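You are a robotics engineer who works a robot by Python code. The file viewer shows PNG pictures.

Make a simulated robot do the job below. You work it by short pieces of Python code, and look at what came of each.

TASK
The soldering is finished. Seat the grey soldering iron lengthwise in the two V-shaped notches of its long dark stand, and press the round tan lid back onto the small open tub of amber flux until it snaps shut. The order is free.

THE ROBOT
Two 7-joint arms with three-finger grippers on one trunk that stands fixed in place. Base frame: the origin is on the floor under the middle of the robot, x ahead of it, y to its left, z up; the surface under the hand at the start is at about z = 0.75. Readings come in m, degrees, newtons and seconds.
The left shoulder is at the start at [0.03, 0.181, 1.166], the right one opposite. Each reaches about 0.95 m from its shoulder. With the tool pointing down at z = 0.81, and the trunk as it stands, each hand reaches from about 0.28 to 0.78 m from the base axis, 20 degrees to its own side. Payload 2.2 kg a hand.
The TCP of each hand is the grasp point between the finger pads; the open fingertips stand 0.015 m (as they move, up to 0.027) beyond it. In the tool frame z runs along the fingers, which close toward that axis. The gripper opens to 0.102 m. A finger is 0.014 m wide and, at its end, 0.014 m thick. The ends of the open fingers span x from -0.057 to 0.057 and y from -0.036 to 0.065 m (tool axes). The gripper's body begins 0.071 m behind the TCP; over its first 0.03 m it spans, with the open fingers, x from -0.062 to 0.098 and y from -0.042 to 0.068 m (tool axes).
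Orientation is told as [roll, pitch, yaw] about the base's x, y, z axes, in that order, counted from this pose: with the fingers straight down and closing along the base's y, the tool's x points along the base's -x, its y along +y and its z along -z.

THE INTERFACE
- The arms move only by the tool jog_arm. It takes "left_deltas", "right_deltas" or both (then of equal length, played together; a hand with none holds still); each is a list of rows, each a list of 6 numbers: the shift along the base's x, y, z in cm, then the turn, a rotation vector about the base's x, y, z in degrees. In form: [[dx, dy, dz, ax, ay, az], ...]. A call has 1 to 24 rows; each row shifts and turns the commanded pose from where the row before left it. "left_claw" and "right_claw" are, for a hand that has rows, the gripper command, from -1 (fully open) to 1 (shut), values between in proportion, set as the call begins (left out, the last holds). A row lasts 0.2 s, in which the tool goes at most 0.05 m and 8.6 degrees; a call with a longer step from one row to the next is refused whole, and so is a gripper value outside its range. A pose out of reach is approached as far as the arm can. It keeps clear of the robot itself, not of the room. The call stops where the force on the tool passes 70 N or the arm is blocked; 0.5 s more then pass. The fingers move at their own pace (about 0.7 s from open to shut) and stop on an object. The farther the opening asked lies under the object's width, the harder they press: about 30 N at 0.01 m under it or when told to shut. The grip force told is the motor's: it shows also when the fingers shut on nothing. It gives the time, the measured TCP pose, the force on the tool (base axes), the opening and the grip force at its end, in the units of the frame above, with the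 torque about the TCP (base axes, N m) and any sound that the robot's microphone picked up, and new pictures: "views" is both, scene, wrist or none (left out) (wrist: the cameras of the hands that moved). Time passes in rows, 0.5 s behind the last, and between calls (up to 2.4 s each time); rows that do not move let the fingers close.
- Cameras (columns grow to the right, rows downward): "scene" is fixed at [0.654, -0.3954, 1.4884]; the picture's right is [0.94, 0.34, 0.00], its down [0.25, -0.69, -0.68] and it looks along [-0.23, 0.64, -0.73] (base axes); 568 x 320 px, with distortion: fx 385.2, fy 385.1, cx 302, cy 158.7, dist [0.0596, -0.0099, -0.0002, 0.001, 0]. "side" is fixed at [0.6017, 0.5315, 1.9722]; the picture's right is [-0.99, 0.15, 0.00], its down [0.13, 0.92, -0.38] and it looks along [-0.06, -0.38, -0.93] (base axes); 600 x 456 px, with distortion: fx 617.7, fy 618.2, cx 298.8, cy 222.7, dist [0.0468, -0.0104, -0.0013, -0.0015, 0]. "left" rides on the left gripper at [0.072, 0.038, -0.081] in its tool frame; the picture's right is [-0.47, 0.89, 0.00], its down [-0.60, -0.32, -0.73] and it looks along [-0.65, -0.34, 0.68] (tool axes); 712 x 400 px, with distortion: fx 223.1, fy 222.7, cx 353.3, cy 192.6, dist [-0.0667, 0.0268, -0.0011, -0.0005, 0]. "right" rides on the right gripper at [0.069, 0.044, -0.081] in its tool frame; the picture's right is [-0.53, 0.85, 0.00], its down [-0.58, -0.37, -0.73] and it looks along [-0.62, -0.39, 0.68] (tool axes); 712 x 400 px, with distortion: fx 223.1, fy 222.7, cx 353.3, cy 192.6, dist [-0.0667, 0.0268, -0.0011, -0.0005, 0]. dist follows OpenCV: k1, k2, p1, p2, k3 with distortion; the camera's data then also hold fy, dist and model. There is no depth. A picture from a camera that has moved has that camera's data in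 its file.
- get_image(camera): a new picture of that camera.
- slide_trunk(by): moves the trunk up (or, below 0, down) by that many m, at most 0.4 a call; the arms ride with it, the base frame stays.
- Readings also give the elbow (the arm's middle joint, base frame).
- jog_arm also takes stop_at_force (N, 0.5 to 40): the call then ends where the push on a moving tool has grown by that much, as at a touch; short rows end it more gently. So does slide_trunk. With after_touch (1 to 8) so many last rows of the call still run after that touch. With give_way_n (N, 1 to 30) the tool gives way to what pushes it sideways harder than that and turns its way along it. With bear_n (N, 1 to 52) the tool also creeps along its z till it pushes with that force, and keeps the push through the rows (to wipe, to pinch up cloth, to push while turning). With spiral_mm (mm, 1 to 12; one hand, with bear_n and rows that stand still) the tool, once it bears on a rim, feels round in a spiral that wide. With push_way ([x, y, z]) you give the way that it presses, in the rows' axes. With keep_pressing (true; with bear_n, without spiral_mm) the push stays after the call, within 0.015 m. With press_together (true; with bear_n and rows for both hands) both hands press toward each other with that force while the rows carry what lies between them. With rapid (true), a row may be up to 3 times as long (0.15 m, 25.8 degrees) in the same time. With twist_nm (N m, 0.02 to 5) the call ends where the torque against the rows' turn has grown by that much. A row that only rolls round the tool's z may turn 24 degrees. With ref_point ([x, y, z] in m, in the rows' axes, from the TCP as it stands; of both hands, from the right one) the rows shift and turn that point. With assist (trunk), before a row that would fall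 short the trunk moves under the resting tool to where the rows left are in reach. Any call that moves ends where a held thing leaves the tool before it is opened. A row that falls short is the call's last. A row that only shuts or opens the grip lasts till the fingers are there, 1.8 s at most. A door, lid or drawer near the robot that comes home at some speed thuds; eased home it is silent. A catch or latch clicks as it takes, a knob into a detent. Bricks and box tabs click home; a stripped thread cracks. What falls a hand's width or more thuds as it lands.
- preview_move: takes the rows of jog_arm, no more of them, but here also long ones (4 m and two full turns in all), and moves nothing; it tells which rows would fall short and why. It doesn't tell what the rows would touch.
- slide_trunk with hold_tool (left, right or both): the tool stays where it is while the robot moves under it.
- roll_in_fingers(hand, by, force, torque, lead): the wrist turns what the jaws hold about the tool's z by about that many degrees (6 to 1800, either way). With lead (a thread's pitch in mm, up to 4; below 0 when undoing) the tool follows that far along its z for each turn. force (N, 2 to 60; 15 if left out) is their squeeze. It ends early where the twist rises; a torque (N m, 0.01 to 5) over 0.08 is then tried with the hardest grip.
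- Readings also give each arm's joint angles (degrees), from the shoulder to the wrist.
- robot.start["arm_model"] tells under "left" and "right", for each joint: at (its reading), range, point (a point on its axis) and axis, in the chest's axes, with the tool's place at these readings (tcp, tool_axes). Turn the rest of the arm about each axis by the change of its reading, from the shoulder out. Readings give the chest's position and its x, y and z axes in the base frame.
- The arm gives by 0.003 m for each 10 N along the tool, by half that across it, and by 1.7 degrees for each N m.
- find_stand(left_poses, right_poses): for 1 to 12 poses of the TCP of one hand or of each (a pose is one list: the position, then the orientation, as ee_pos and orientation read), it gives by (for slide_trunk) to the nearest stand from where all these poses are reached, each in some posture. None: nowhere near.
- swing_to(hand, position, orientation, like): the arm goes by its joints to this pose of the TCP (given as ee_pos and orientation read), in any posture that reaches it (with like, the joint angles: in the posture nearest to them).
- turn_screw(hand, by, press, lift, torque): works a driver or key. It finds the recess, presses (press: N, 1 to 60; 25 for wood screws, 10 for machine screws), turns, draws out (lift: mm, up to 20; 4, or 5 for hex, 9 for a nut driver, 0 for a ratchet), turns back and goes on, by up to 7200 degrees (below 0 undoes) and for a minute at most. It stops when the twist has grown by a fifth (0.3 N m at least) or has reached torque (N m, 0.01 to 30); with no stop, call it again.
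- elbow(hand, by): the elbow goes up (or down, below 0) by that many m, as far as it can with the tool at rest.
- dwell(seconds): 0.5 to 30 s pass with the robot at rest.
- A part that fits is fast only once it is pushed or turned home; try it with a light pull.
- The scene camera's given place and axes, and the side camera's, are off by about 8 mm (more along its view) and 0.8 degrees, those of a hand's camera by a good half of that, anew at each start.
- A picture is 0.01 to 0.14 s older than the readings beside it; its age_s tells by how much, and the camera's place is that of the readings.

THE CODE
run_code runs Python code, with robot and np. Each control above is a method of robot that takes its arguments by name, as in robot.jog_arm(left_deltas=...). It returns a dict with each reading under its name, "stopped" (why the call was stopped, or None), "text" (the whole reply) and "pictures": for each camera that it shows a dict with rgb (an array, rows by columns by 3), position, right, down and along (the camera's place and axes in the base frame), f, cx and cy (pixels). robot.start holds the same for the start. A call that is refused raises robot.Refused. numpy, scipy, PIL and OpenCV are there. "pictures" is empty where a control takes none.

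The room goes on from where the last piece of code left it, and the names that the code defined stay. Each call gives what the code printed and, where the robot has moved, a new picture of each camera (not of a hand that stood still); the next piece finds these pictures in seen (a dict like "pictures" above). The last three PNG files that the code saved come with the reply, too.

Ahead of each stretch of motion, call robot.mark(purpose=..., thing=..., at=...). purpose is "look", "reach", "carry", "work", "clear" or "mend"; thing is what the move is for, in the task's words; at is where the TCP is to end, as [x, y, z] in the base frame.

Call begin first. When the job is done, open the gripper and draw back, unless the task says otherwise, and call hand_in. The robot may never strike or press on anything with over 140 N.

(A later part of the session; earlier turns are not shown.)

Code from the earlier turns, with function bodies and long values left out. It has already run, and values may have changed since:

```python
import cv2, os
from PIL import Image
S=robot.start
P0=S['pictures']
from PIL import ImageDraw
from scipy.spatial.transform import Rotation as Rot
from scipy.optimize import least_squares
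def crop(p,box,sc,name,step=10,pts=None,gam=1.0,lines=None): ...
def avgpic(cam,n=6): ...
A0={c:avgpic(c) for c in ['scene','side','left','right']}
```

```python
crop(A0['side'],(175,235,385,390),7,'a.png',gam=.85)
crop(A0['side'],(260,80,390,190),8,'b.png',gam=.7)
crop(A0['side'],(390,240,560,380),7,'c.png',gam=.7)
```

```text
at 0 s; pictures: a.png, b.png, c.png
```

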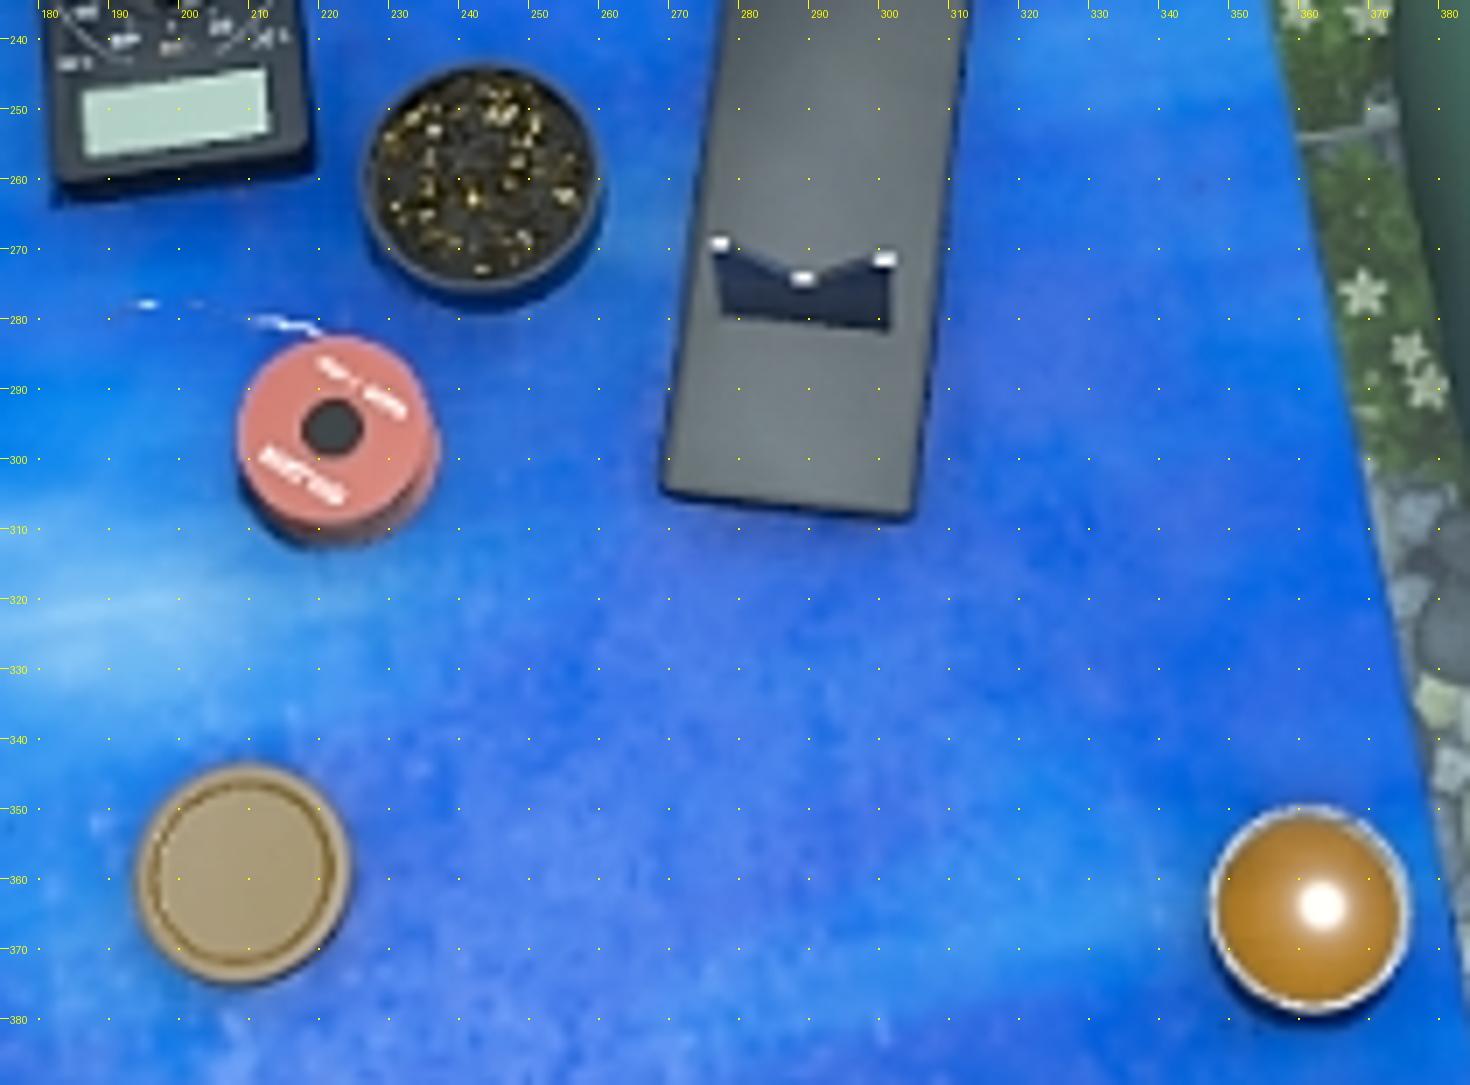

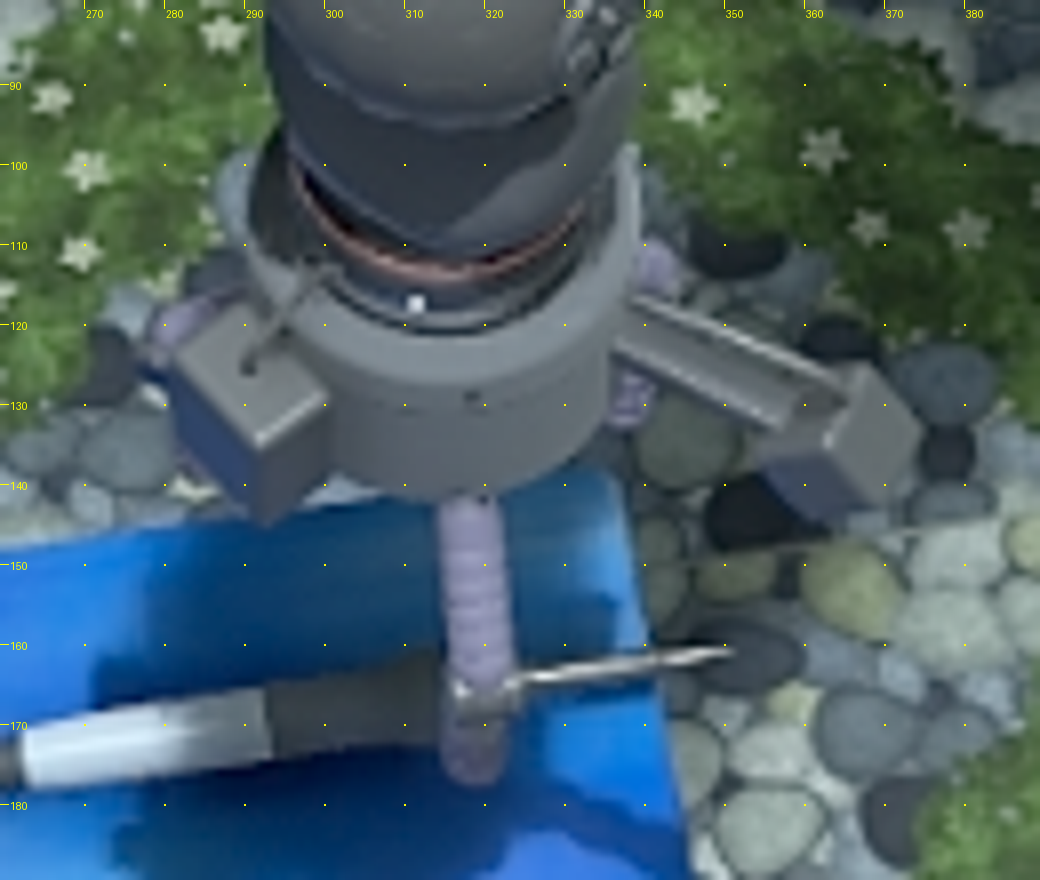

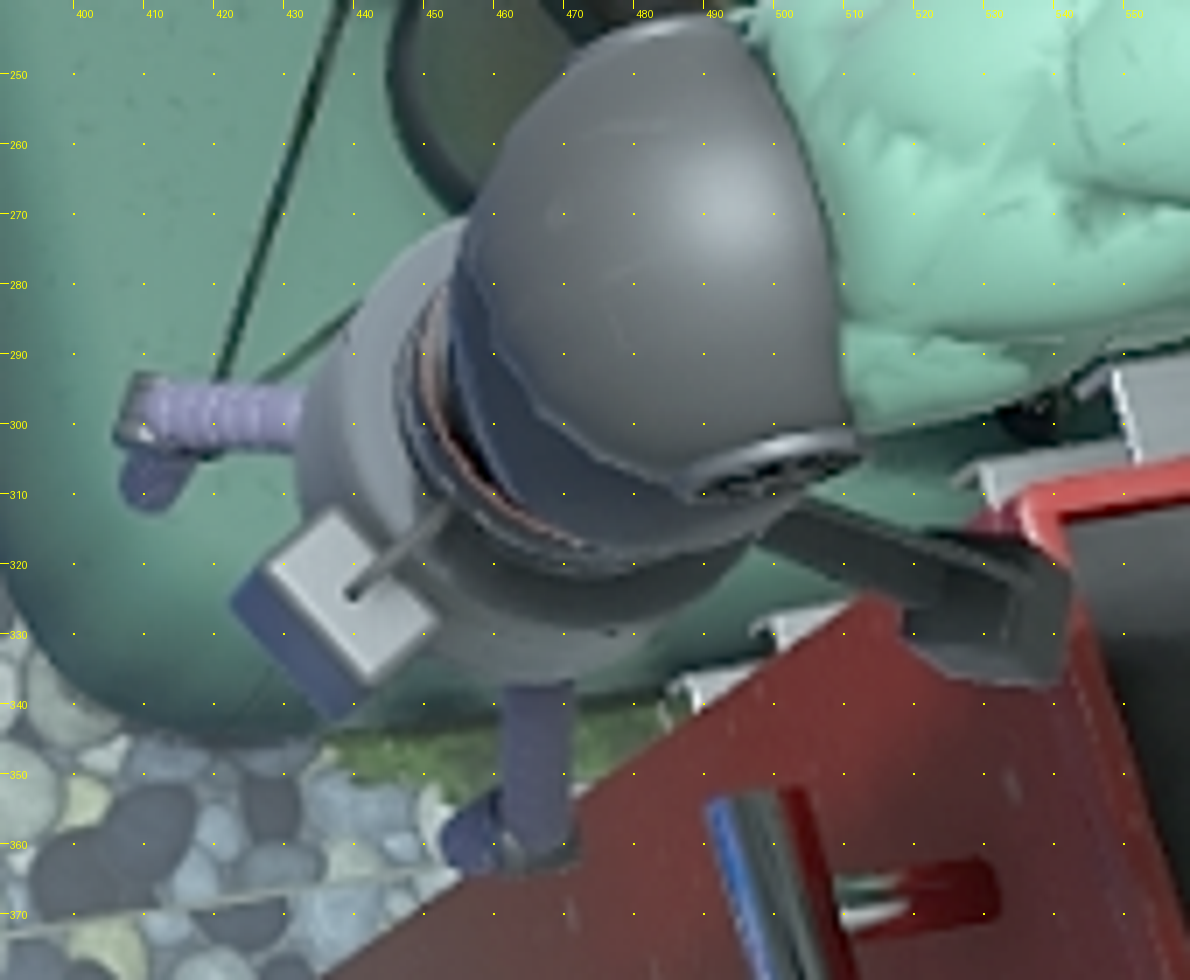

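```python
def camRT(p,c=None):
    R=np.array([p['right'],p['down'],p['along']]).T
    U,_,Vt=np.linalg.svd(R); R=U@Vt
    t=np.array(p['position'],float)
    if c is not None:
        t=t+R@c[:3]; R=R@Rot.from_rotvec(c[3:6]).as_matrix()
    return R,t
def proj(p,X,c=None):
    R,t=camRT(p,c); Y=(np.atleast_2d(X)-t)@R
    x=Y[:,0]/Y[:,2]; y=Y[:,1]/Y[:,2]; k1,k2,p1,p2,k3=p['dist']; r2=x*x+y*y
    s=1+k1*r2+k2*r2**2+k3*r2**3
    xd=x*s+2*p1*x*y+p2*(r2+2*x*x); yd=y*s+p1*(r2+2*y*y)+2*p2*x*y
    return np.c_[p['f']*xd+p['cx'],p['fy']*yd+p['cy']]
def ray(p,uv,c=None):
    R,t=camRT(p,c)
    K=np.array([[p['f'],0,p['cx']],[0,p['fy'],p['cy']],[0,0,1.]])
    n=cv2.undistortPointsIter(np.array(uv,float).reshape(-1,1,2),K,np.array(p['dist']),None,None,(3,100,1e-10)).reshape(-1,2)
    d=np.c_[n,np.ones(len(n))]@R.T
    return t,d/np.linalg.norm(d,axis=1)[:,None]
def onz(p,uv,z,c=None):
    t,d=ray(p,uv,c); return t+d*((z-t[2])/d[:,2])[:,None]
PIC={('side',0):A0['side'],('scene',0):A0['scene'],('left',0):A0['left'],('right',0):A0['right']}
OBS={('side',0):dict(n1p=(285.7,204.8),n1b=(297,210.7),n1m=(308.4,207.2),n2p=(277.3,269.2),n2b=(289.2,274.1),n2m=(300.9,271.4),
  tip=(351,161),g0=(293,169.8),g1=(262.4,174.4),boot=(245.5,177.4),spool=(221.9,295.5),lid=(209.3,359.2),tub=(361.6,364.3),
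  l1=(186.3,247.7),l2=(212.3,244.2),l3=(213,253.3),l4=(186.8,257),s1=(315,213),s2=(281,209.5),s3=(269.3,304),s4=(305,308)),
 ('scene',0):dict(n1p=(330.1,229.4),n1b=(320,230.3),n2m=(347.1,173),n2b=(354.9,184.7),n2p=(365.2,182.3),tip=(241,260.7),g0=(298,283.3),g1=(330.3,296),boot=(349.5,303.3),
  spool=(415.5,203.3),lid=(438.2,177.9),tub=(332.7,129.7),l3=(412,238.3),l4=(438.8,247.3),l1=(437.5,255.7),l2=(410.4,246.7),s1=(302.3,235),s2=(330,252.3),s3=(377.5,189)),
 ('right',0):dict(n1m=(432,64.6),n1b=(427.4,80.3),n1p=(434.6,111),n2b=(592.3,36.2),n2p=(600.7,73.3),tip=(260.7,9.5),g0=(339,113.5),g1=(364,148.5),boot=(375.5,164),spool=(576.9,131.3),s1=(404,36.5),s2=(411.3,102)),
 ('left',0):dict(tub=(387,116),lid=(406,212.2),spool=(360.7,223.2),n1p=(273,221),n1m=(262.5,208.5),n2p=(328.7,216),n2m=(322.5,203.3),s4=(347,171.7),s3=(354,194),s1=(262.5,186.5))}
KNOWN=[]  # (key, xyz, uv, sigma)
CAMS=['side','scene','left','right']
def BA(verbose=True):
    names=sorted({n for o in OBS.values() for n in o if sum(n in q for q in OBS.values())>1})
    X0=[]
    for n in names:
        k=[k for k in OBS if n in OBS[k]][0]; X0.append(onz(PIC[k],[OBS[k][n]],.77)[0])
    def res(x,det=False):
        C={c:x[6*i:6*i+6] for i,c in enumerate(CAMS)}; X=dict(zip(names,x[24:].reshape(-1,3))); r=[];D={}
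        for k,o in OBS.items():
            ns=[n for n in o if n in X]
            e=proj(PIC[k],np.array([X[n] for n in ns]),C[k[0]])-np.array([o[n] for n in ns])
            D[k]=dict(zip(ns,e.round(1).tolist())); r+=list((e/(.35 if k[0] in('side','scene') else .6)).ravel())
        for k,xyz,uv,s in KNOWN: r+=list((proj(PIC[k],xyz,C[k[0]])[0]-uv)/s)
        for c in CAMS:
            s=1 if c in('side','scene') else .55
            r+=list(C[c]/(s*np.array([.005,.005,.008,.008,.008,.008])))
        return (C,X,D) if det else np.array(r)
    sol=least_squares(res,np.r_[np.zeros(24),np.ravel(X0)],loss='soft_l1',f_scale=2,x_scale=.01)
    C,X,D=res(sol.x,True)
    if verbose:
        for c in C: print(c,(C[c][:3]*1000).round(1),np.degrees(C[c][3:]).round(2))
        for n in X: print(n,X[n].round(4))
        for k in D: print(k,D[k])
    return C,X
C,X=BA()
def toolR(o): return Rot.from_euler('xyz',o,degrees=True).as_matrix()@np.diag([-1,1,-1.])
def tips(pos,o,w,z=.008):
    r=w/2+.007
    return np.array(pos)+np.array([[r*np.cos(a),r*np.sin(a),z] for a in np.radians([90,210,330])])@toolR(o).T
for h in['left','right']:
    T=tips(S[h+'_ee_pos'],S[h+'_orientation'],.1)
    for c in ['side','scene',h]: print(h,c,proj(A0[c],T,C[c]).round(1).tolist(),proj(A0[c],T).round(1).tolist())
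```

```text
side [-0.7 -0.3  3.9] [-0.32 -0.36  0.69]
scene [ 5.8 -0.8  4.8] [-0.43 -0.6  -0.67]
left [ 1.3  1.1 -5.4] [ 0.03 -0.07  0.01]
right [-2.9 -1.1  2.3] [ 0.   -0.07  0.08]
boot [ 0.6373 -0.0786  0.7582]
g0 [ 0.5331 -0.078   0.7627]
g1 [ 0.5998 -0.0788  0.7604]
l1 [0.7764 0.0703 0.7765]
l2 [0.7227 0.0711 0.7766]
l3 [0.7228 0.0914 0.7776]
l4 [0.7767 0.0905 0.7766]
lid [0.7548 0.2986 0.7562]
n1b [0.5401 0.032  0.7932]
n1m [0.5176 0.0383 0.8175]
n1p [0.5623 0.0261 0.8177]
n2b [0.5769 0.1673 0.8027]
n2m [0.5543 0.1735 0.8278]
n2p [0.5988 0.1615 0.8274]
s1 [0.5013 0.0289 0.7576]
s2 [0.5712 0.009  0.7596]
s3 [0.6249 0.2095 0.7592]
s4 [0.5552 0.2286 0.7579]
spool [0.7145 0.183  0.7795]
tip [ 0.4054 -0.0769  0.7668]
tub [0.4661 0.3569 0.7713]
('side', 0) {'n1p': [0.1, 0.2], 'n1b': [0.2, -0.0], 'n1m': [0.0, -0.0], 'n2p': [-0.1, -0.1], 'n2b': [-0.0, -0.1], 'n2m': [0.0, 0.0], 'tip': [-0.4, 0.0], 'g0': [-0.2, 0.1], 'g1': [0.1, -0.0], 'boot': [-0.0, -0.0], 'spool': [0.1, 0.0], 'lid': [-0.2, -0.1], 'tub': [0.1, -0.0], 'l1': [-0.2, 0.0], 'l2': [-0.0, 0.0], 'l3': [0.2, -0.0], 'l4': [-0.0, 0.0], 's1': [0.2, 0.3], 's2': [0.3, -0.3], 's3': [-0.1, 0.0], 's4': [-0.0, 0.0]}
('scene', 0) {'n1p': [0.0, 0.0], 'n1b': [0.2, -0.0], 'n2m': [-0.0, 0.0], 'n2b': [0.1, 0.2], 'n2p': [-0.1, 0.2], 'tip': [-1.2, -0.1], 'g0': [0.3, -0.2], 'g1': [0.3, -0.1], 'boot': [-0.0, -0.0], 'spool': [0.0, -0.0], 'lid': [-0.1, -0.1], 'tub': [-0.0, 0.1], 'l3': [0.2, 0.0], 'l4': [-0.0, -0.0], 'l1': [-0.2, -0.0], 'l2': [-0.0, -0.0], 's1': [-0.0, -0.1], 's2': [0.2, 0.2], 's3': [-0.1, -0.0]}
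('right', 0) {'n1m': [-0.1, -0.0], 'n1b': [-0.1, 0.0], 'n1p': [0.0, 0.3], 'n2b': [0.1, -0.1], 'n2p': [0.0, -0.3], 'tip': [0.5, 0.0], 'g0': [-1.1, -0.3], 'g1': [-0.5, -0.2], 'boot': [0.0, -0.1], 'spool': [-0.1, 0.2], 's1': [-0.0, 0.6], 's2': [0.6, -0.2]}
('left', 0) {'tub': [0.2, 0.1], 'lid': [0.0, -0.4], 'spool': [0.1, -0.2], 'n1p': [-0.4, -0.2], 'n1m': [0.2, 0.1], 'n2p': [0.5, 0.5], 'n2m': [0.1, 0.1], 's4': [-0.1, 0.0], 's3': [-0.0, 0.0], 's1': [-0.7, -0.3]}
left side [[459.9, 357.9], [414.5, 307.6], [477.0, 297.9]] [[453.1, 362.5], [408.6, 311.8], [470.8, 302.8]]
left scene [[298.4, 23.1], [305.5, 45.5], [264.3, 37.0]] [[295.3, 26.8], [302.7, 48.9], [261.7, 40.9]]
left left [[451.8, 134.4], [347.2, 230.4], [246.9, 127.4]] [[459.3, 133.6], [348.5, 233.0], [243.6, 126.0]]
right side [[320.7, 173.2], [287.4, 136.8], [338.8, 129.4]] [[316.9, 176.9], [284.2, 140.3], [335.5, 133.6]]
right scene [[298.4, 178.5], [307.8, 224.0], [253.5, 206.6]] [[297.8, 180.8], [308.0, 225.9], [253.7, 209.4]]
right right [[466.6, 121.5], [358.2, 232.6], [243.2, 129.6]] [[457.5, 120.7], [353.9, 230.5], [239.3, 128.5]]
at 0 s; pictures: none, as the robot has not moved
```

```python
def multi(items,name,sc=10,half=22,gam=.6,cols=3,step=5):
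    ims=[]
    for it in items:
        p,(u,v)=it[:2]; u=int(u);v=int(v)
        crop(p,(u-half,v-half,u+half,v+half),sc,'/tmp/t.png',step=step,gam=gam,pts=it[2] if len(it)>2 else None,lines=it[3] if len(it)>3 else None); ims.append(Image.open('/tmp/t.png').copy())
    w=ims[0].width; rows=(len(ims)+cols-1)//cols
    M=Image.new('RGB',(w*cols,w*rows))
    for i,im in enumerate(ims): M.paste(im,(w*(i%cols),w*(i//cols)))
    M.save(name)
def sph(p,c,P,r=.007):
    R,t=camRT(p,c); d=P-t; d/=np.linalg.norm(d); a=np.cross(d,[1,0,0]); a/=np.linalg.norm(a); b=np.cross(d,a)
    th=np.linspace(0,2*np.pi,40); return proj(p,P+r*(np.outer(np.cos(th),a)+np.outer(np.sin(th),b)),c)
it=[]
for h in['left','right']:
    T=tips(S[h+'_ee_pos'],S[h+'_orientation'],.1)
    for P in T:
        uv=proj(A0[h],P,C[h]); it.append((A0[h],uv[0],uv,[sph(A0[h],C[h],P)]))
multi(it,'a.png',sc=8,half=28)
it=[]
for c in['side','scene']:
  for h in['left','right']:
    T=tips(S[h+'_ee_pos'],S[h+'_orientation'],.1)
    for P in T:
        uv=proj(A0[c],P,C[c]); it.append((A0[c],uv[0],uv,[sph(A0[c],C[c],P)]))
multi(it[:6],'b.png',sc=16,half=14);multi(it[6:],'c.png',sc=16,half=14)
```

```text
at 0 s; pictures: b.png, t.png, c.png
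```

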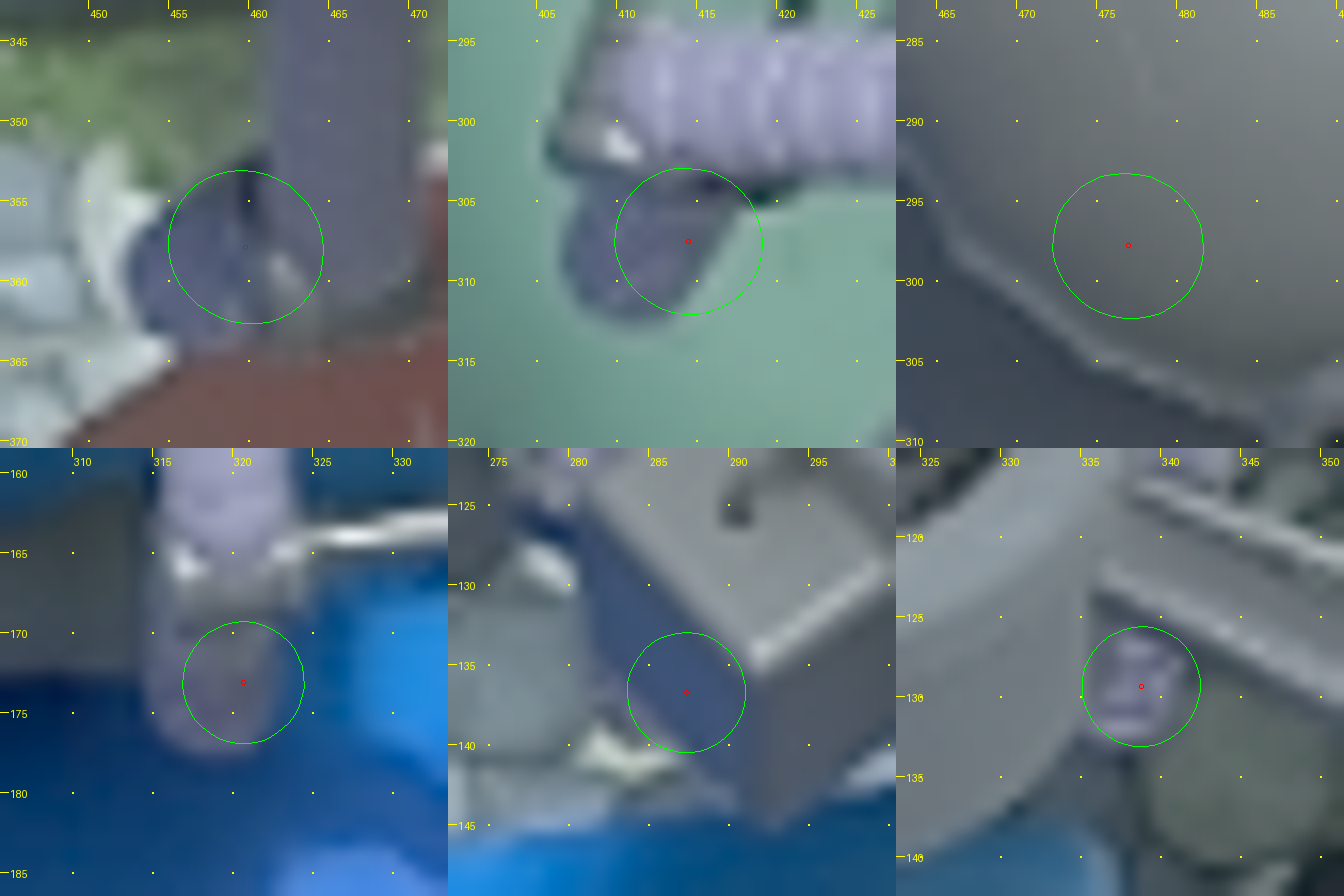

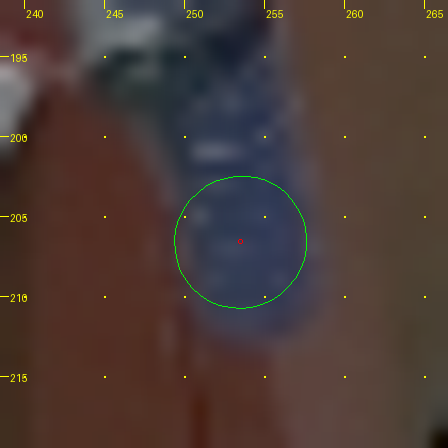

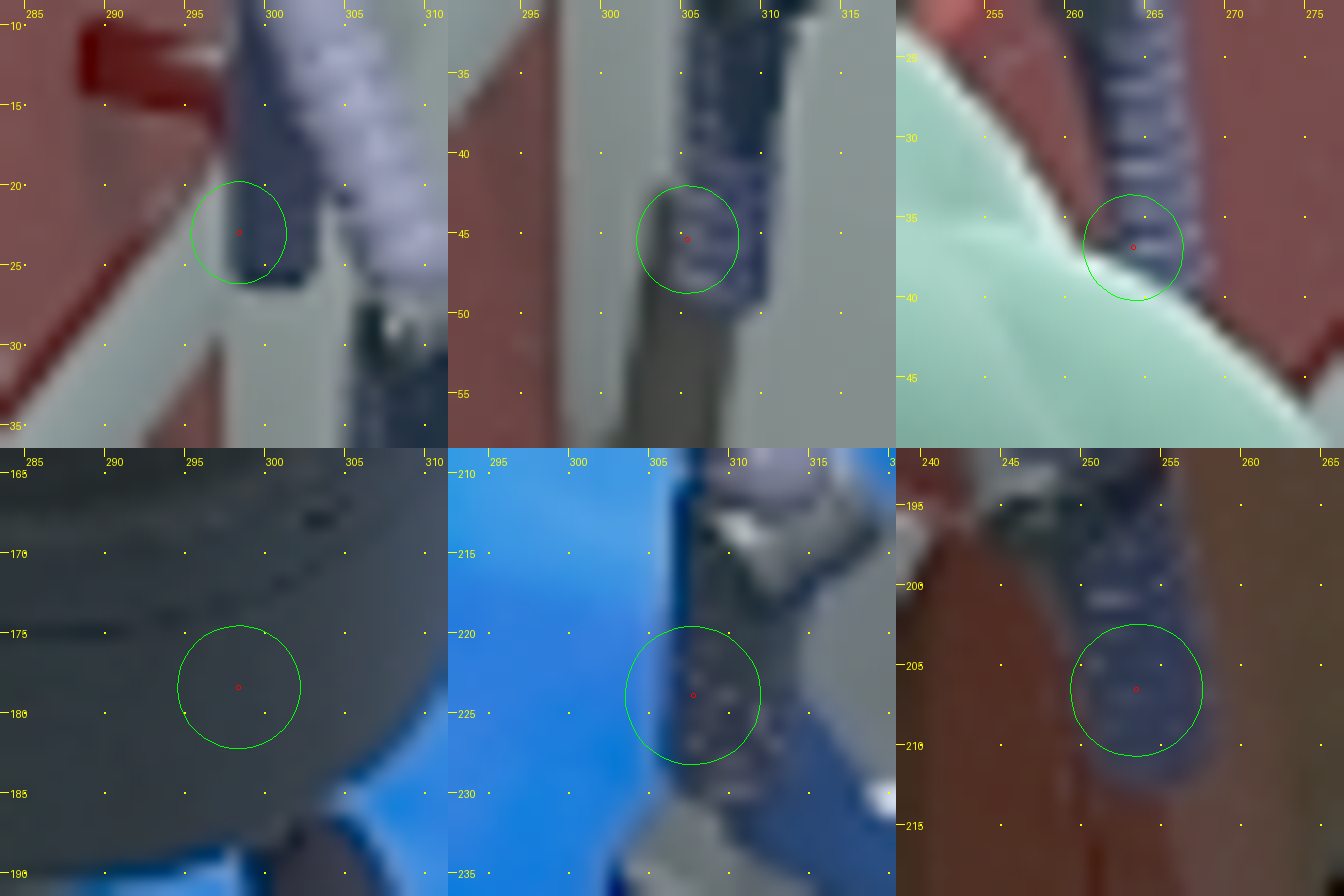

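View /workdir/runs/start0/a.png

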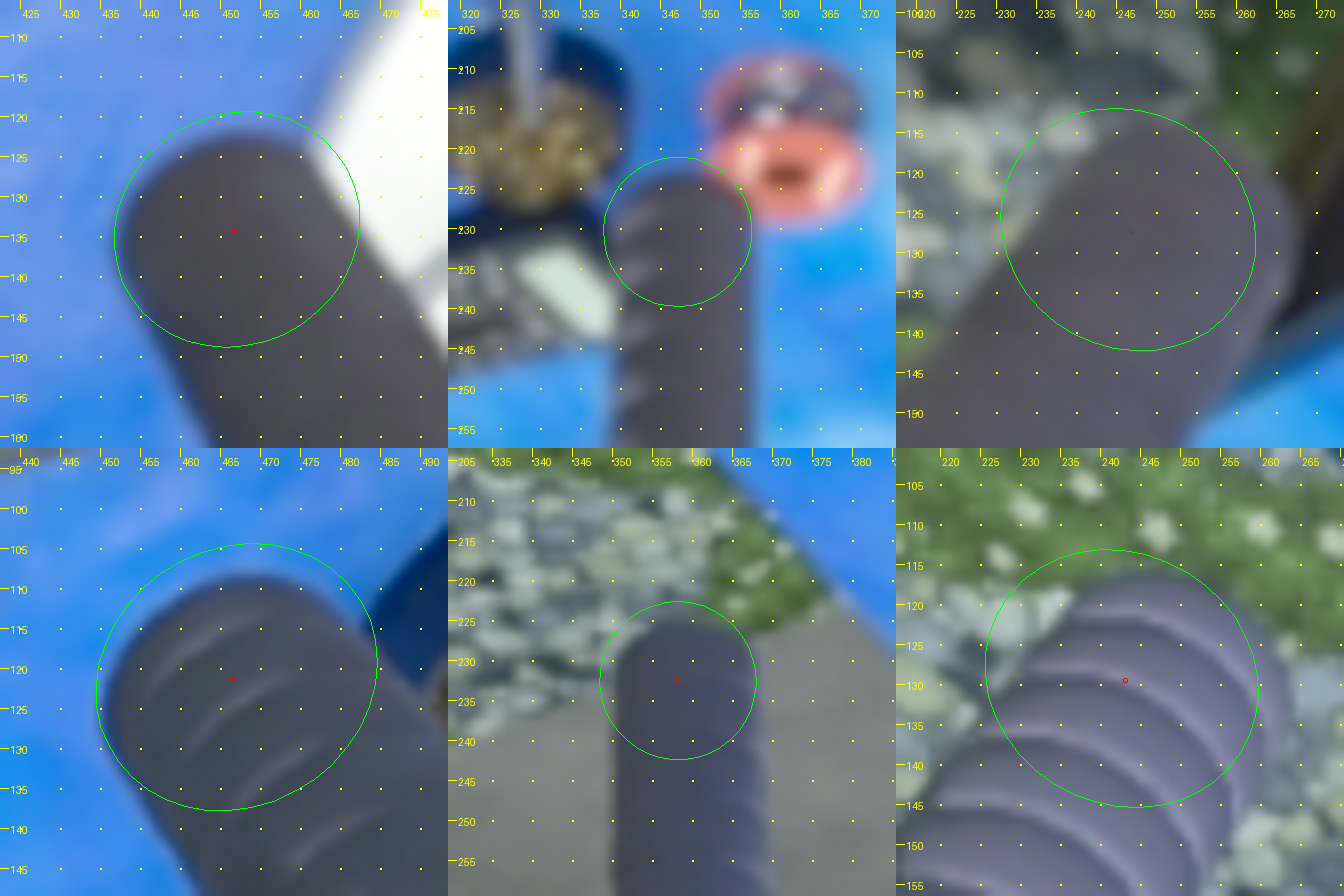

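```python
import io
def multi(items,name,sc=10,half=22,gam=.6,cols=3,step=5):
    ims=[]
    for it in items:
        p,(u,v)=it[:2]; u=int(u);v=int(v)
        crop(p,(u-half,v-half,u+half,v+half),sc,'/tmp/t.bmp',step=step,gam=gam,pts=it[2] if len(it)>2 else None,lines=it[3] if len(it)>3 else None); ims.append(Image.open('/tmp/t.bmp').copy())
    w=ims[0].width; rows=(len(ims)+cols-1)//cols
    M=Image.new('RGB',(w*cols,w*rows))
    for i,im in enumerate(ims): M.paste(im,(w*(i%cols),w*(i//cols)))
    M.save(name)
TL=tips(S['left_ee_pos'],S['left_orientation'],.098); TR=tips(S['right_ee_pos'],S['right_orientation'],.098)
KNOWN[:]=[(('left',0),TL[0],(451.5,136.5),2),(('left',0),TL[1],(347.7,231.6),1.5),(('left',0),TL[2],(251.5,128.5),2),
(('right',0),TR[0],(467,124),2),(('right',0),TR[1],(359.5,234),1.5),(('right',0),TR[2],(247.7,131.5),2),
(('side',0),TL[0],(457,359.6),.6),(('side',0),TL[1],(411.1,308.4),.6),(('side',0),TR[0],(318.4,174.1),.6),(('side',0),TR[2],(337.3,129.7),.8),
(('scene',0),TL[0],(300.4,23.6),.6),(('scene',0),TL[1],(307.6,47.2),.6),(('scene',0),TR[1],(310.2,226.8),.6),(('scene',0),TR[2],(254.4,208.7),.6)]
C,X=BA()
for k,xyz,uv,s in KNOWN: print(k,(proj(PIC[k],xyz,C[k[0]])[0]-uv).round(1))
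def circ(c,r,n=60):
    th=np.linspace(0,2*np.pi,n); return np.array(c)+r*np.c_[np.cos(th),np.sin(th),0*th]
it=[]
for n,r,zb in[('lid',.030,.75),('tub',.027,.75)]:
    for c in['side','scene','left']:
        it.append((A0[c],proj(A0[c],X[n],C[c])[0],None,[proj(A0[c],circ(X[n],r),C[c]),proj(A0[c],circ([*X[n][:2],zb],r),C[c])]))
multi(it,'a.png',sc=11,half=22,gam=.8)
# iron profile from right camera
for nm,a,b in[('flare',(306.5,92),(326.5,76.5)),('neck',(316,99),(330,86)),('g0',(332.5,118),(345.5,109)),('g1',(360,152.5),(368.5,145.5)),('nut',(301,74),(312,66.5)),('shaft',(290,54),(295,50.5))]:
    q=onz(A0['right'],[a,b],.762,C['right']); print(nm,q.mean(0).round(4),(q[1]-q[0]).round(4))
```

```text
side [ 4.7 -1.7  7.7] [-0.34 -0.42  0.47]
scene [ 4.  -4.8  8.6] [-0.49 -0.73 -0.82]
left [ 0.7  0.6 -6.1] [ 0.05 -0.24 -0.14]
right [-4.4 -1.2 -0. ] [ 0.23  0.21 -0.02]
boot [ 0.6331 -0.0763  0.7615]
g0 [ 0.5295 -0.0761  0.7662]
g1 [ 0.5958 -0.0767  0.7638]
l1 [0.7709 0.0721 0.78  ]
l2 [0.7176 0.0728 0.7801]
l3 [0.7176 0.093  0.7811]
l4 [0.7712 0.0923 0.7801]
lid [0.7486 0.2989 0.7595]
n1b [0.5361 0.033  0.7967]
n1m [0.514  0.0391 0.8205]
n1p [0.5582 0.0273 0.8209]
n2b [0.5723 0.1676 0.806 ]
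n2m [0.5498 0.174  0.831 ]
n2p [0.5942 0.162  0.8304]
s1 [0.4977 0.0299 0.7613]
s2 [0.5671 0.0104 0.7631]
s3 [0.6198 0.21   0.7627]
s4 [0.5504 0.2288 0.7619]
spool [0.709  0.1839 0.7827]
tip [ 0.403  -0.0755  0.7706]
tub [0.4616 0.3558 0.7752]
('side', 0) {'n1p': [0.1, 0.1], 'n1b': [0.2, -0.0], 'n1m': [-0.1, -0.0], 'n2p': [-0.2, -0.2], 'n2b': [-0.1, -0.2], 'n2m': [0.0, 0.1], 'tip': [-0.5, 0.1], 'g0': [-0.2, 0.1], 'g1': [0.1, 0.1], 'boot': [0.0, 0.1], 'spool': [0.1, 0.0], 'lid': [-0.2, -0.1], 'tub': [-0.0, -0.1], 'l1': [-0.2, 0.0], 'l2': [-0.0, 0.0], 'l3': [0.2, -0.0], 'l4': [-0.0, 0.0], 's1': [0.1, 0.3], 's2': [0.3, -0.3], 's3': [-0.1, 0.0], 's4': [-0.0, 0.0]}
('scene', 0) {'n1p': [0.0, 0.1], 'n1b': [0.2, 0.0], 'n2m': [-0.0, 0.0], 'n2b': [0.1, 0.3], 'n2p': [-0.1, 0.3], 'tip': [-1.0, -0.1], 'g0': [0.3, -0.2], 'g1': [0.3, -0.1], 'boot': [-0.0, 0.0], 'spool': [-0.0, 0.0], 'lid': [-0.2, -0.1], 'tub': [0.0, -0.0], 'l3': [0.2, 0.0], 'l4': [-0.0, -0.0], 'l1': [-0.2, -0.0], 'l2': [-0.0, -0.0], 's1': [-0.0, -0.1], 's2': [0.2, 0.2], 's3': [-0.2, -0.0]}
('right', 0) {'n1m': [-0.0, -0.1], 'n1b': [-0.0, -0.0], 'n1p': [0.2, 0.2], 'n2b': [0.2, -0.2], 'n2p': [0.1, -0.4], 'tip': [0.3, -0.0], 'g0': [-1.3, -0.2], 'g1': [-0.6, -0.0], 'boot': [-0.0, 0.1], 'spool': [-0.0, 0.3], 's1': [0.0, 0.5], 's2': [0.6, -0.2]}
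('left', 0) {'tub': [0.1, -0.2], 'lid': [0.4, -0.3], 'spool': [0.3, -0.1], 'n1p': [-0.5, -0.1], 'n1m': [0.0, 0.2], 'n2p': [0.4, 0.6], 'n2m': [-0.2, 0.1], 's4': [-0.2, 0.1], 's3': [0.0, 0.0], 's1': [-0.8, -0.3]}
('left', 0) [-0.3  0.3]
('left', 0) [ 0.9 -1.4]
('left', 0) [0.3 1.2]
('right', 0) [-3.4  1.7]
('right', 0) [-0.5 -1.7]
('right', 0) [2.3 1.2]
('side', 0) [-0.1 -0.4]
('side', 0) [1.3 0.9]
('side', 0) [ 0.2 -1. ]
('side', 0) [-0.6  0.4]
('scene', 0) [-0.2  0.4]
('scene', 0) [-0.4 -1. ]
('scene', 0) [-1.  -0.7]
('scene', 0) [ 1.2 -0. ]
flare [ 0.4873 -0.078   0.762 ] [-0.0014  0.0314  0.    ]
neck [ 0.4993 -0.0773  0.762 ] [-0.0035  0.0241  0.    ]
g0 [ 0.5323 -0.0764  0.762 ] [-0.0013  0.0215  0.    ]
g1 [ 0.5985 -0.0768  0.762 ] [-0.0042  0.017   0.    ]
nut [ 0.4688 -0.0775  0.762 ] [0.0006 0.0158 0.    ]
shaft [ 0.4464 -0.0782  0.762 ] [0.0004 0.0069 0.    ]
at 0 s; pictures: a.png
```

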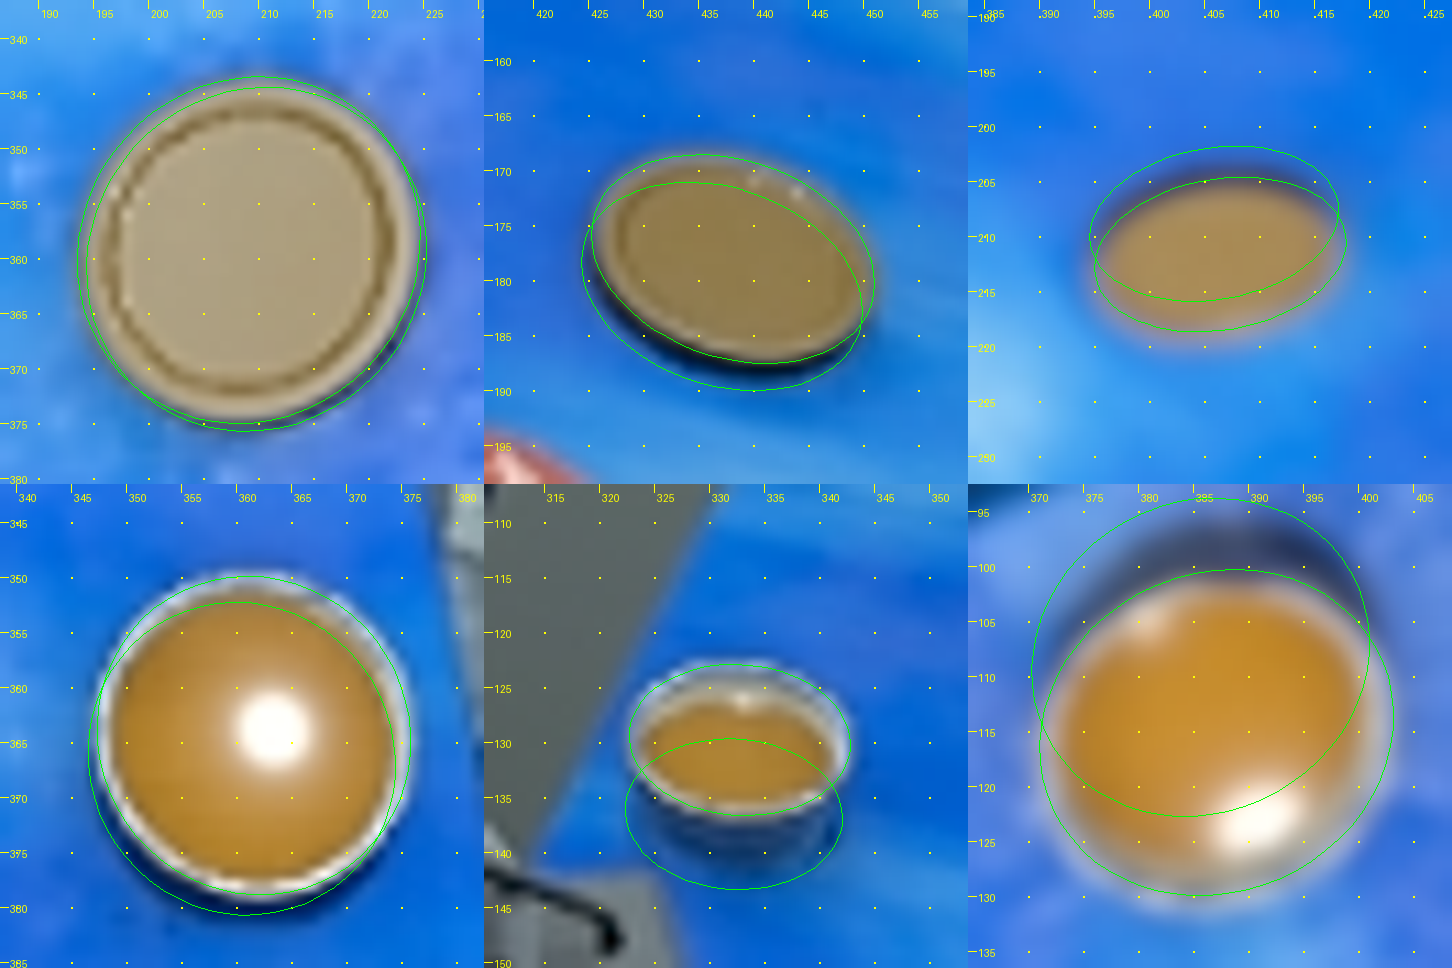

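```python
def tri(*obs):
    A=np.zeros((3,3));b=np.zeros(3)
    for p,uv,c in obs:
        t,d=ray(p,[uv],c); M=np.eye(3)-np.outer(d[0],d[0]); A+=M; b+=M@t
    return np.linalg.solve(A,b)
print('fan base',onz(A0['scene'],[(396,101),(360,98),(432,101),(398,123)],.765,C['scene']).round(3))
for z in(1.0,1.05,1.1,1.15,1.2): print(z,onz(A0['side'],[(272,452),(310,435),(360,424),(390,440)],z,C['side']).round(3).tolist(), onz(A0['scene'],[(417,31),(360,20),(475,10)],z,C['scene']).round(3).tolist())
r=robot.preview_move(right_deltas=[[3.6,-5.5,-12,0,0,0],[0,0,-5.3,0,0,0],[0,0,9,0,0,0],[1.5,17,0,0,0,-105],[0,0,-5,0,0,0]]); print(r['text'])
r=robot.preview_move(left_deltas=[[15,-6,-12,0,0,0],[25,1,-8,0,0,0],[0,0,-6.2,0,0,0]]); print(r['text'])
print(robot.find_stand(left_poses=[[.75,.299,.777,0,0,0],[.75,.299,.84,0,0,0],[.462,.356,.79,0,0,0]]))
```

```text
fan base [[0.594 0.549 0.765]
 [0.492 0.526 0.765]
 [0.692 0.585 0.765]
 [0.619 0.456 0.765]]
1.0 [[0.64, 0.492, 1.0], [0.582, 0.477, 1.0], [0.506, 0.474, 1.0], [0.467, 0.502, 1.0]] [[0.606, 0.527, 1.0], [0.463, 0.532, 1.0], [0.727, 0.68, 1.0]]
1.05 [[0.638, 0.494, 1.05], [0.582, 0.48, 1.05], [0.51, 0.476, 1.05], [0.473, 0.503, 1.05]] [[0.611, 0.433, 1.05], [0.483, 0.437, 1.05], [0.72, 0.571, 1.05]]
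1.1 [[0.635, 0.496, 1.1], [0.583, 0.483, 1.1], [0.515, 0.479, 1.1], [0.48, 0.505, 1.1]] [[0.616, 0.339, 1.1], [0.502, 0.343, 1.1], [0.712, 0.461, 1.1]]
1.15 [[0.633, 0.498, 1.15], [0.584, 0.485, 1.15], [0.52, 0.482, 1.15], [0.487, 0.506, 1.15]] [[0.621, 0.245, 1.15], [0.522, 0.249, 1.15], [0.705, 0.351, 1.15]]
1.2 [[0.631, 0.499, 1.2], [0.585, 0.488, 1.2], [0.525, 0.485, 1.2], [0.493, 0.507, 1.2]] [[0.626, 0.151, 1.2], [0.542, 0.154, 1.2], [0.697, 0.241, 1.2]]
every row is in reach
left hand would fall short: row 2, 3 (row 2: the arm is stretched; short by 0.007 m and 0.0 degrees; no clear posture reaches the last pose from here; it does with the tool turned by [21.0, -21.0, 0.0] degrees about the base axes; with assist the robot looks for a place from which the rows are in reach)
{'stopped': None, 'text': 'by: None', 'by': None, 'pictures': {}}
at 0 s; pictures: scene, side
```

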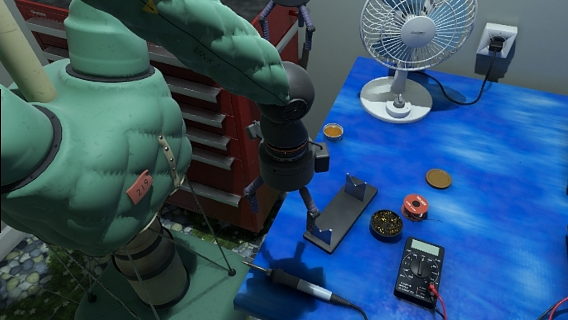

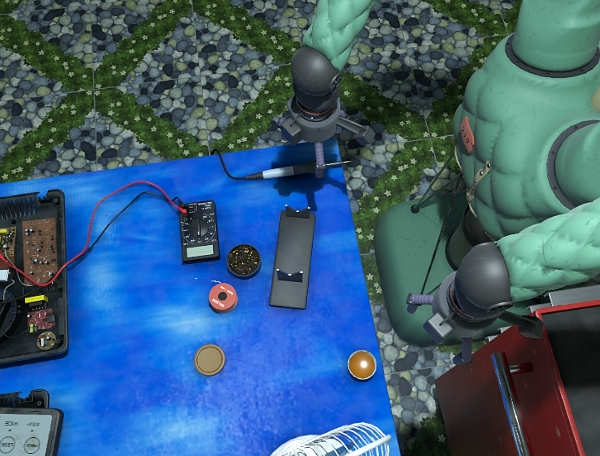

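```python
print('chest low corner',tri((A0['scene'],(258,232),C['scene']),(A0['side'],(436,378),C['side'])).round(3))
for z in(.8,.9,1.0): print(z,onz(A0['side'],[(535,310),(549,292),(600,286),(494,355)],z,C['side']).round(3).tolist())
dz=12
r=robot.preview_move(right_deltas=[[3.6,-5.5,-12+dz,0,0,0],[0,0,-5.3,0,0,0],[0,0,9,0,0,0],[1.5,17,0,0,0,-105],[0,0,-5,0,0,0],[0,0,8,0,0,0],[-8,-20,4,0,0,50]]); print(r['text'])
L0=np.array(S['left_ee_pos']); u=X['lid'][:2]-[.03,.181]; print(np.linalg.norm(u),np.degrees(np.arctan2(u[1],u[0]))); u/=np.linalg.norm(u)
for dz in(0,8,12,16):
  for d in(0,.006,.012,.018):
    g=np.r_[X['lid'][:2]-d*u,.777+dz/100]
    dd=(g-L0)*100
    r=robot.preview_move(left_deltas=[[dd[0],dd[1],dd[2]+5,0,0,39],[0,0,-5,0,0,0]]); print(dz,d,r['text'][:130])
for d in(.006,.012,.018,.025,.035): print(d,robot.find_stand(left_poses=[[*(X['lid'][:2]-d*u),.777,0,0,39]])['by'])
```

```text
chest low corner [0.188 0.335 0.14 ]
0.8 [[0.119, 0.309, 0.8], [0.082, 0.278, 0.8], [-0.017, 0.281, 0.8], [0.218, 0.38, 0.8]]
0.9 [[0.16, 0.327, 0.9], [0.126, 0.3, 0.9], [0.035, 0.303, 0.9], [0.251, 0.392, 0.9]]
1.0 [[0.201, 0.346, 1.0], [0.17, 0.321, 1.0], [0.088, 0.324, 1.0], [0.283, 0.405, 1.0]]
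every row is in reach
0.7282475972180509 9.318791135116058
0 0 left hand would fall short: row 1, 2 (row 1: the arm is stretched; short by 0.011 m and 1.0 degrees; no clear posture reaches the 
0 0.006 left hand would fall short: row 1, 2 (row 1: the arm is stretched; short by 0.004 m and 0.0 degrees; the last pose is in reach wit
0 0.012 left hand would fall short: row 2 (row 2: the arm is stretched; short by 0.04 m and 0.0 degrees; the last pose is in reach with th
0 0.018 every row is in reach
8 0 left hand would fall short: row 1, 2 (row 1: the arm is stretched; short by 0.004 m and 0.0 degrees; no clear posture reaches the 
8 0.006 every row is in reach
8 0.012 every row is in reach
8 0.018 every row is in reach
12 0 left hand would fall short: row 1, 2 (row 1: the arm is stretched; short by 0.004 m and 0.0 degrees; the last pose is in reach wit
12 0.006 every row is in reach
12 0.012 every row is in reach
12 0.018 every row is in reach
16 0 left hand would fall short: row 1 (row 1: the arm is stretched; short by 0.005 m and 0.0 degrees; no clear posture reaches the las
16 0.006 every row is in reach
16 0.012 every row is in reach
16 0.018 every row is in reach
0.006 None
0.012 None
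0.018 None
0.025 None
0.035 None
at 0 s; pictures: scene, side
```

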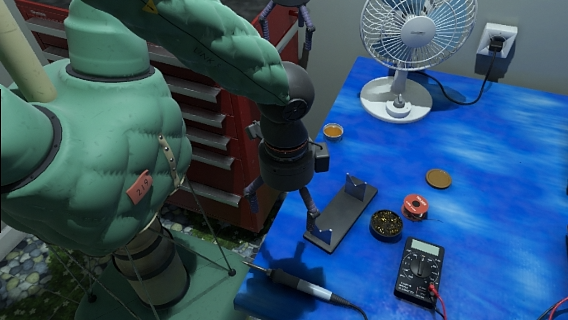

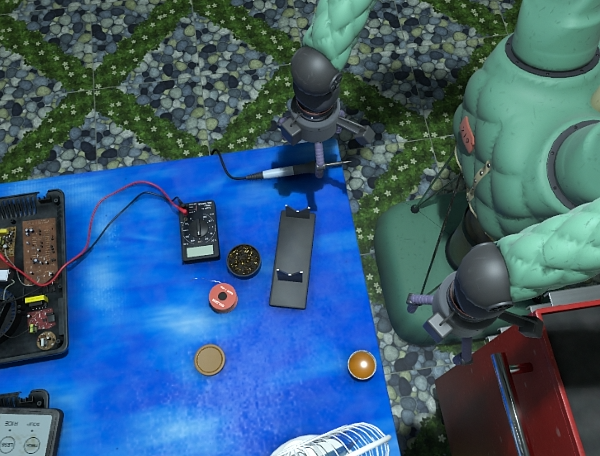

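```python
from scipy.interpolate import PchipInterpolator
ST=dict(S)
def show(r,h):
    global ST
    ST.update({k:v for k,v in r.items() if k!='pictures'})
    keep=[l for l in r['text'].split('\n') if not l.startswith(('left' if h=='right' else 'right')+'_') and not l.startswith(('chest axes','trunk travel'))]
    print('\n'.join(keep))
def rows_to(h,wps,n=None,v=.035,w=7.5,ease=True):
    # wps: list of (x,y,z,roll,pitch,yaw); smooth path from the measured pose
    W=np.array([np.r_[ST[h+'_ee_pos'],ST[h+'_orientation']]]+[np.array(a,float) for a in wps])
    d=np.diff(W,axis=0); L=np.maximum(np.linalg.norm(d[:,:3],axis=1)/v,np.linalg.norm(d[:,3:],axis=1)/w)+1e-6
    s=np.r_[0,np.cumsum(L)]; f=PchipInterpolator(s,W)
    n=n or max(2,int(np.ceil(s[-1]))+(1 if ease else 0))
    while True:
        wt=np.ones(n)
        if ease and n>2: wt[0]=.6; wt[-1]=.45
        Q=f(np.r_[0,np.cumsum(wt)]/wt.sum()*s[-1]); Rr=Rot.from_euler('xyz',Q[:,3:],degrees=True)
        rows=np.c_[np.diff(Q[:,:3],axis=0)*100,(Rr[1:]*Rr[:-1].inv()).as_rotvec(degrees=True)]
        if np.linalg.norm(rows[:,:3],axis=1).max()<4.9 and np.linalg.norm(rows[:,3:],axis=1).max()<8.5: return rows.round(4).tolist()
        n+=1
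g=[.530,-.0825,.825]
robot.mark(purpose='reach',thing='grey soldering iron',at=[.530,-.0825,.780])
r=robot.jog_arm(right_deltas=rows_to('right',[[.521,-.071,.89,0,0,0],[*g,0,0,0]]),right_claw=-.37); show(r,'right')
A1={c:avgpic(c,4) for c in['scene','side','right']}; S1=dict(ST)
crop(A1['right'],(150,0,712,330),3,'a.png',gam=.65,step=20,pts=proj(A1['right'],np.array(list(X.values())),C['right']))
```

```text
time: 2.5
right_ee_pos: [0.5301, -0.0838, 0.8276]
right_orientation: [0.0, 0.1, 0.0]
right_force: [-0.2, -0.1, -0.4]
right_moment: [-0.02, 0.0, 0.03]
right_grip_width: 0.0675
right_grip_force: 0.0
right_joint angles: [-6.3, 50.5, 12.9, 93.3, -40.1, 32.0, 42.2]
right_elbow: [0.358, -0.206, 1.3383]
right joints allow a turn about the tool's z of: [130.0, -210.0]
chest position: [0.0032, -0.0, 1.1637]
at 2 s; pictures: scene, right, side, a.png
```

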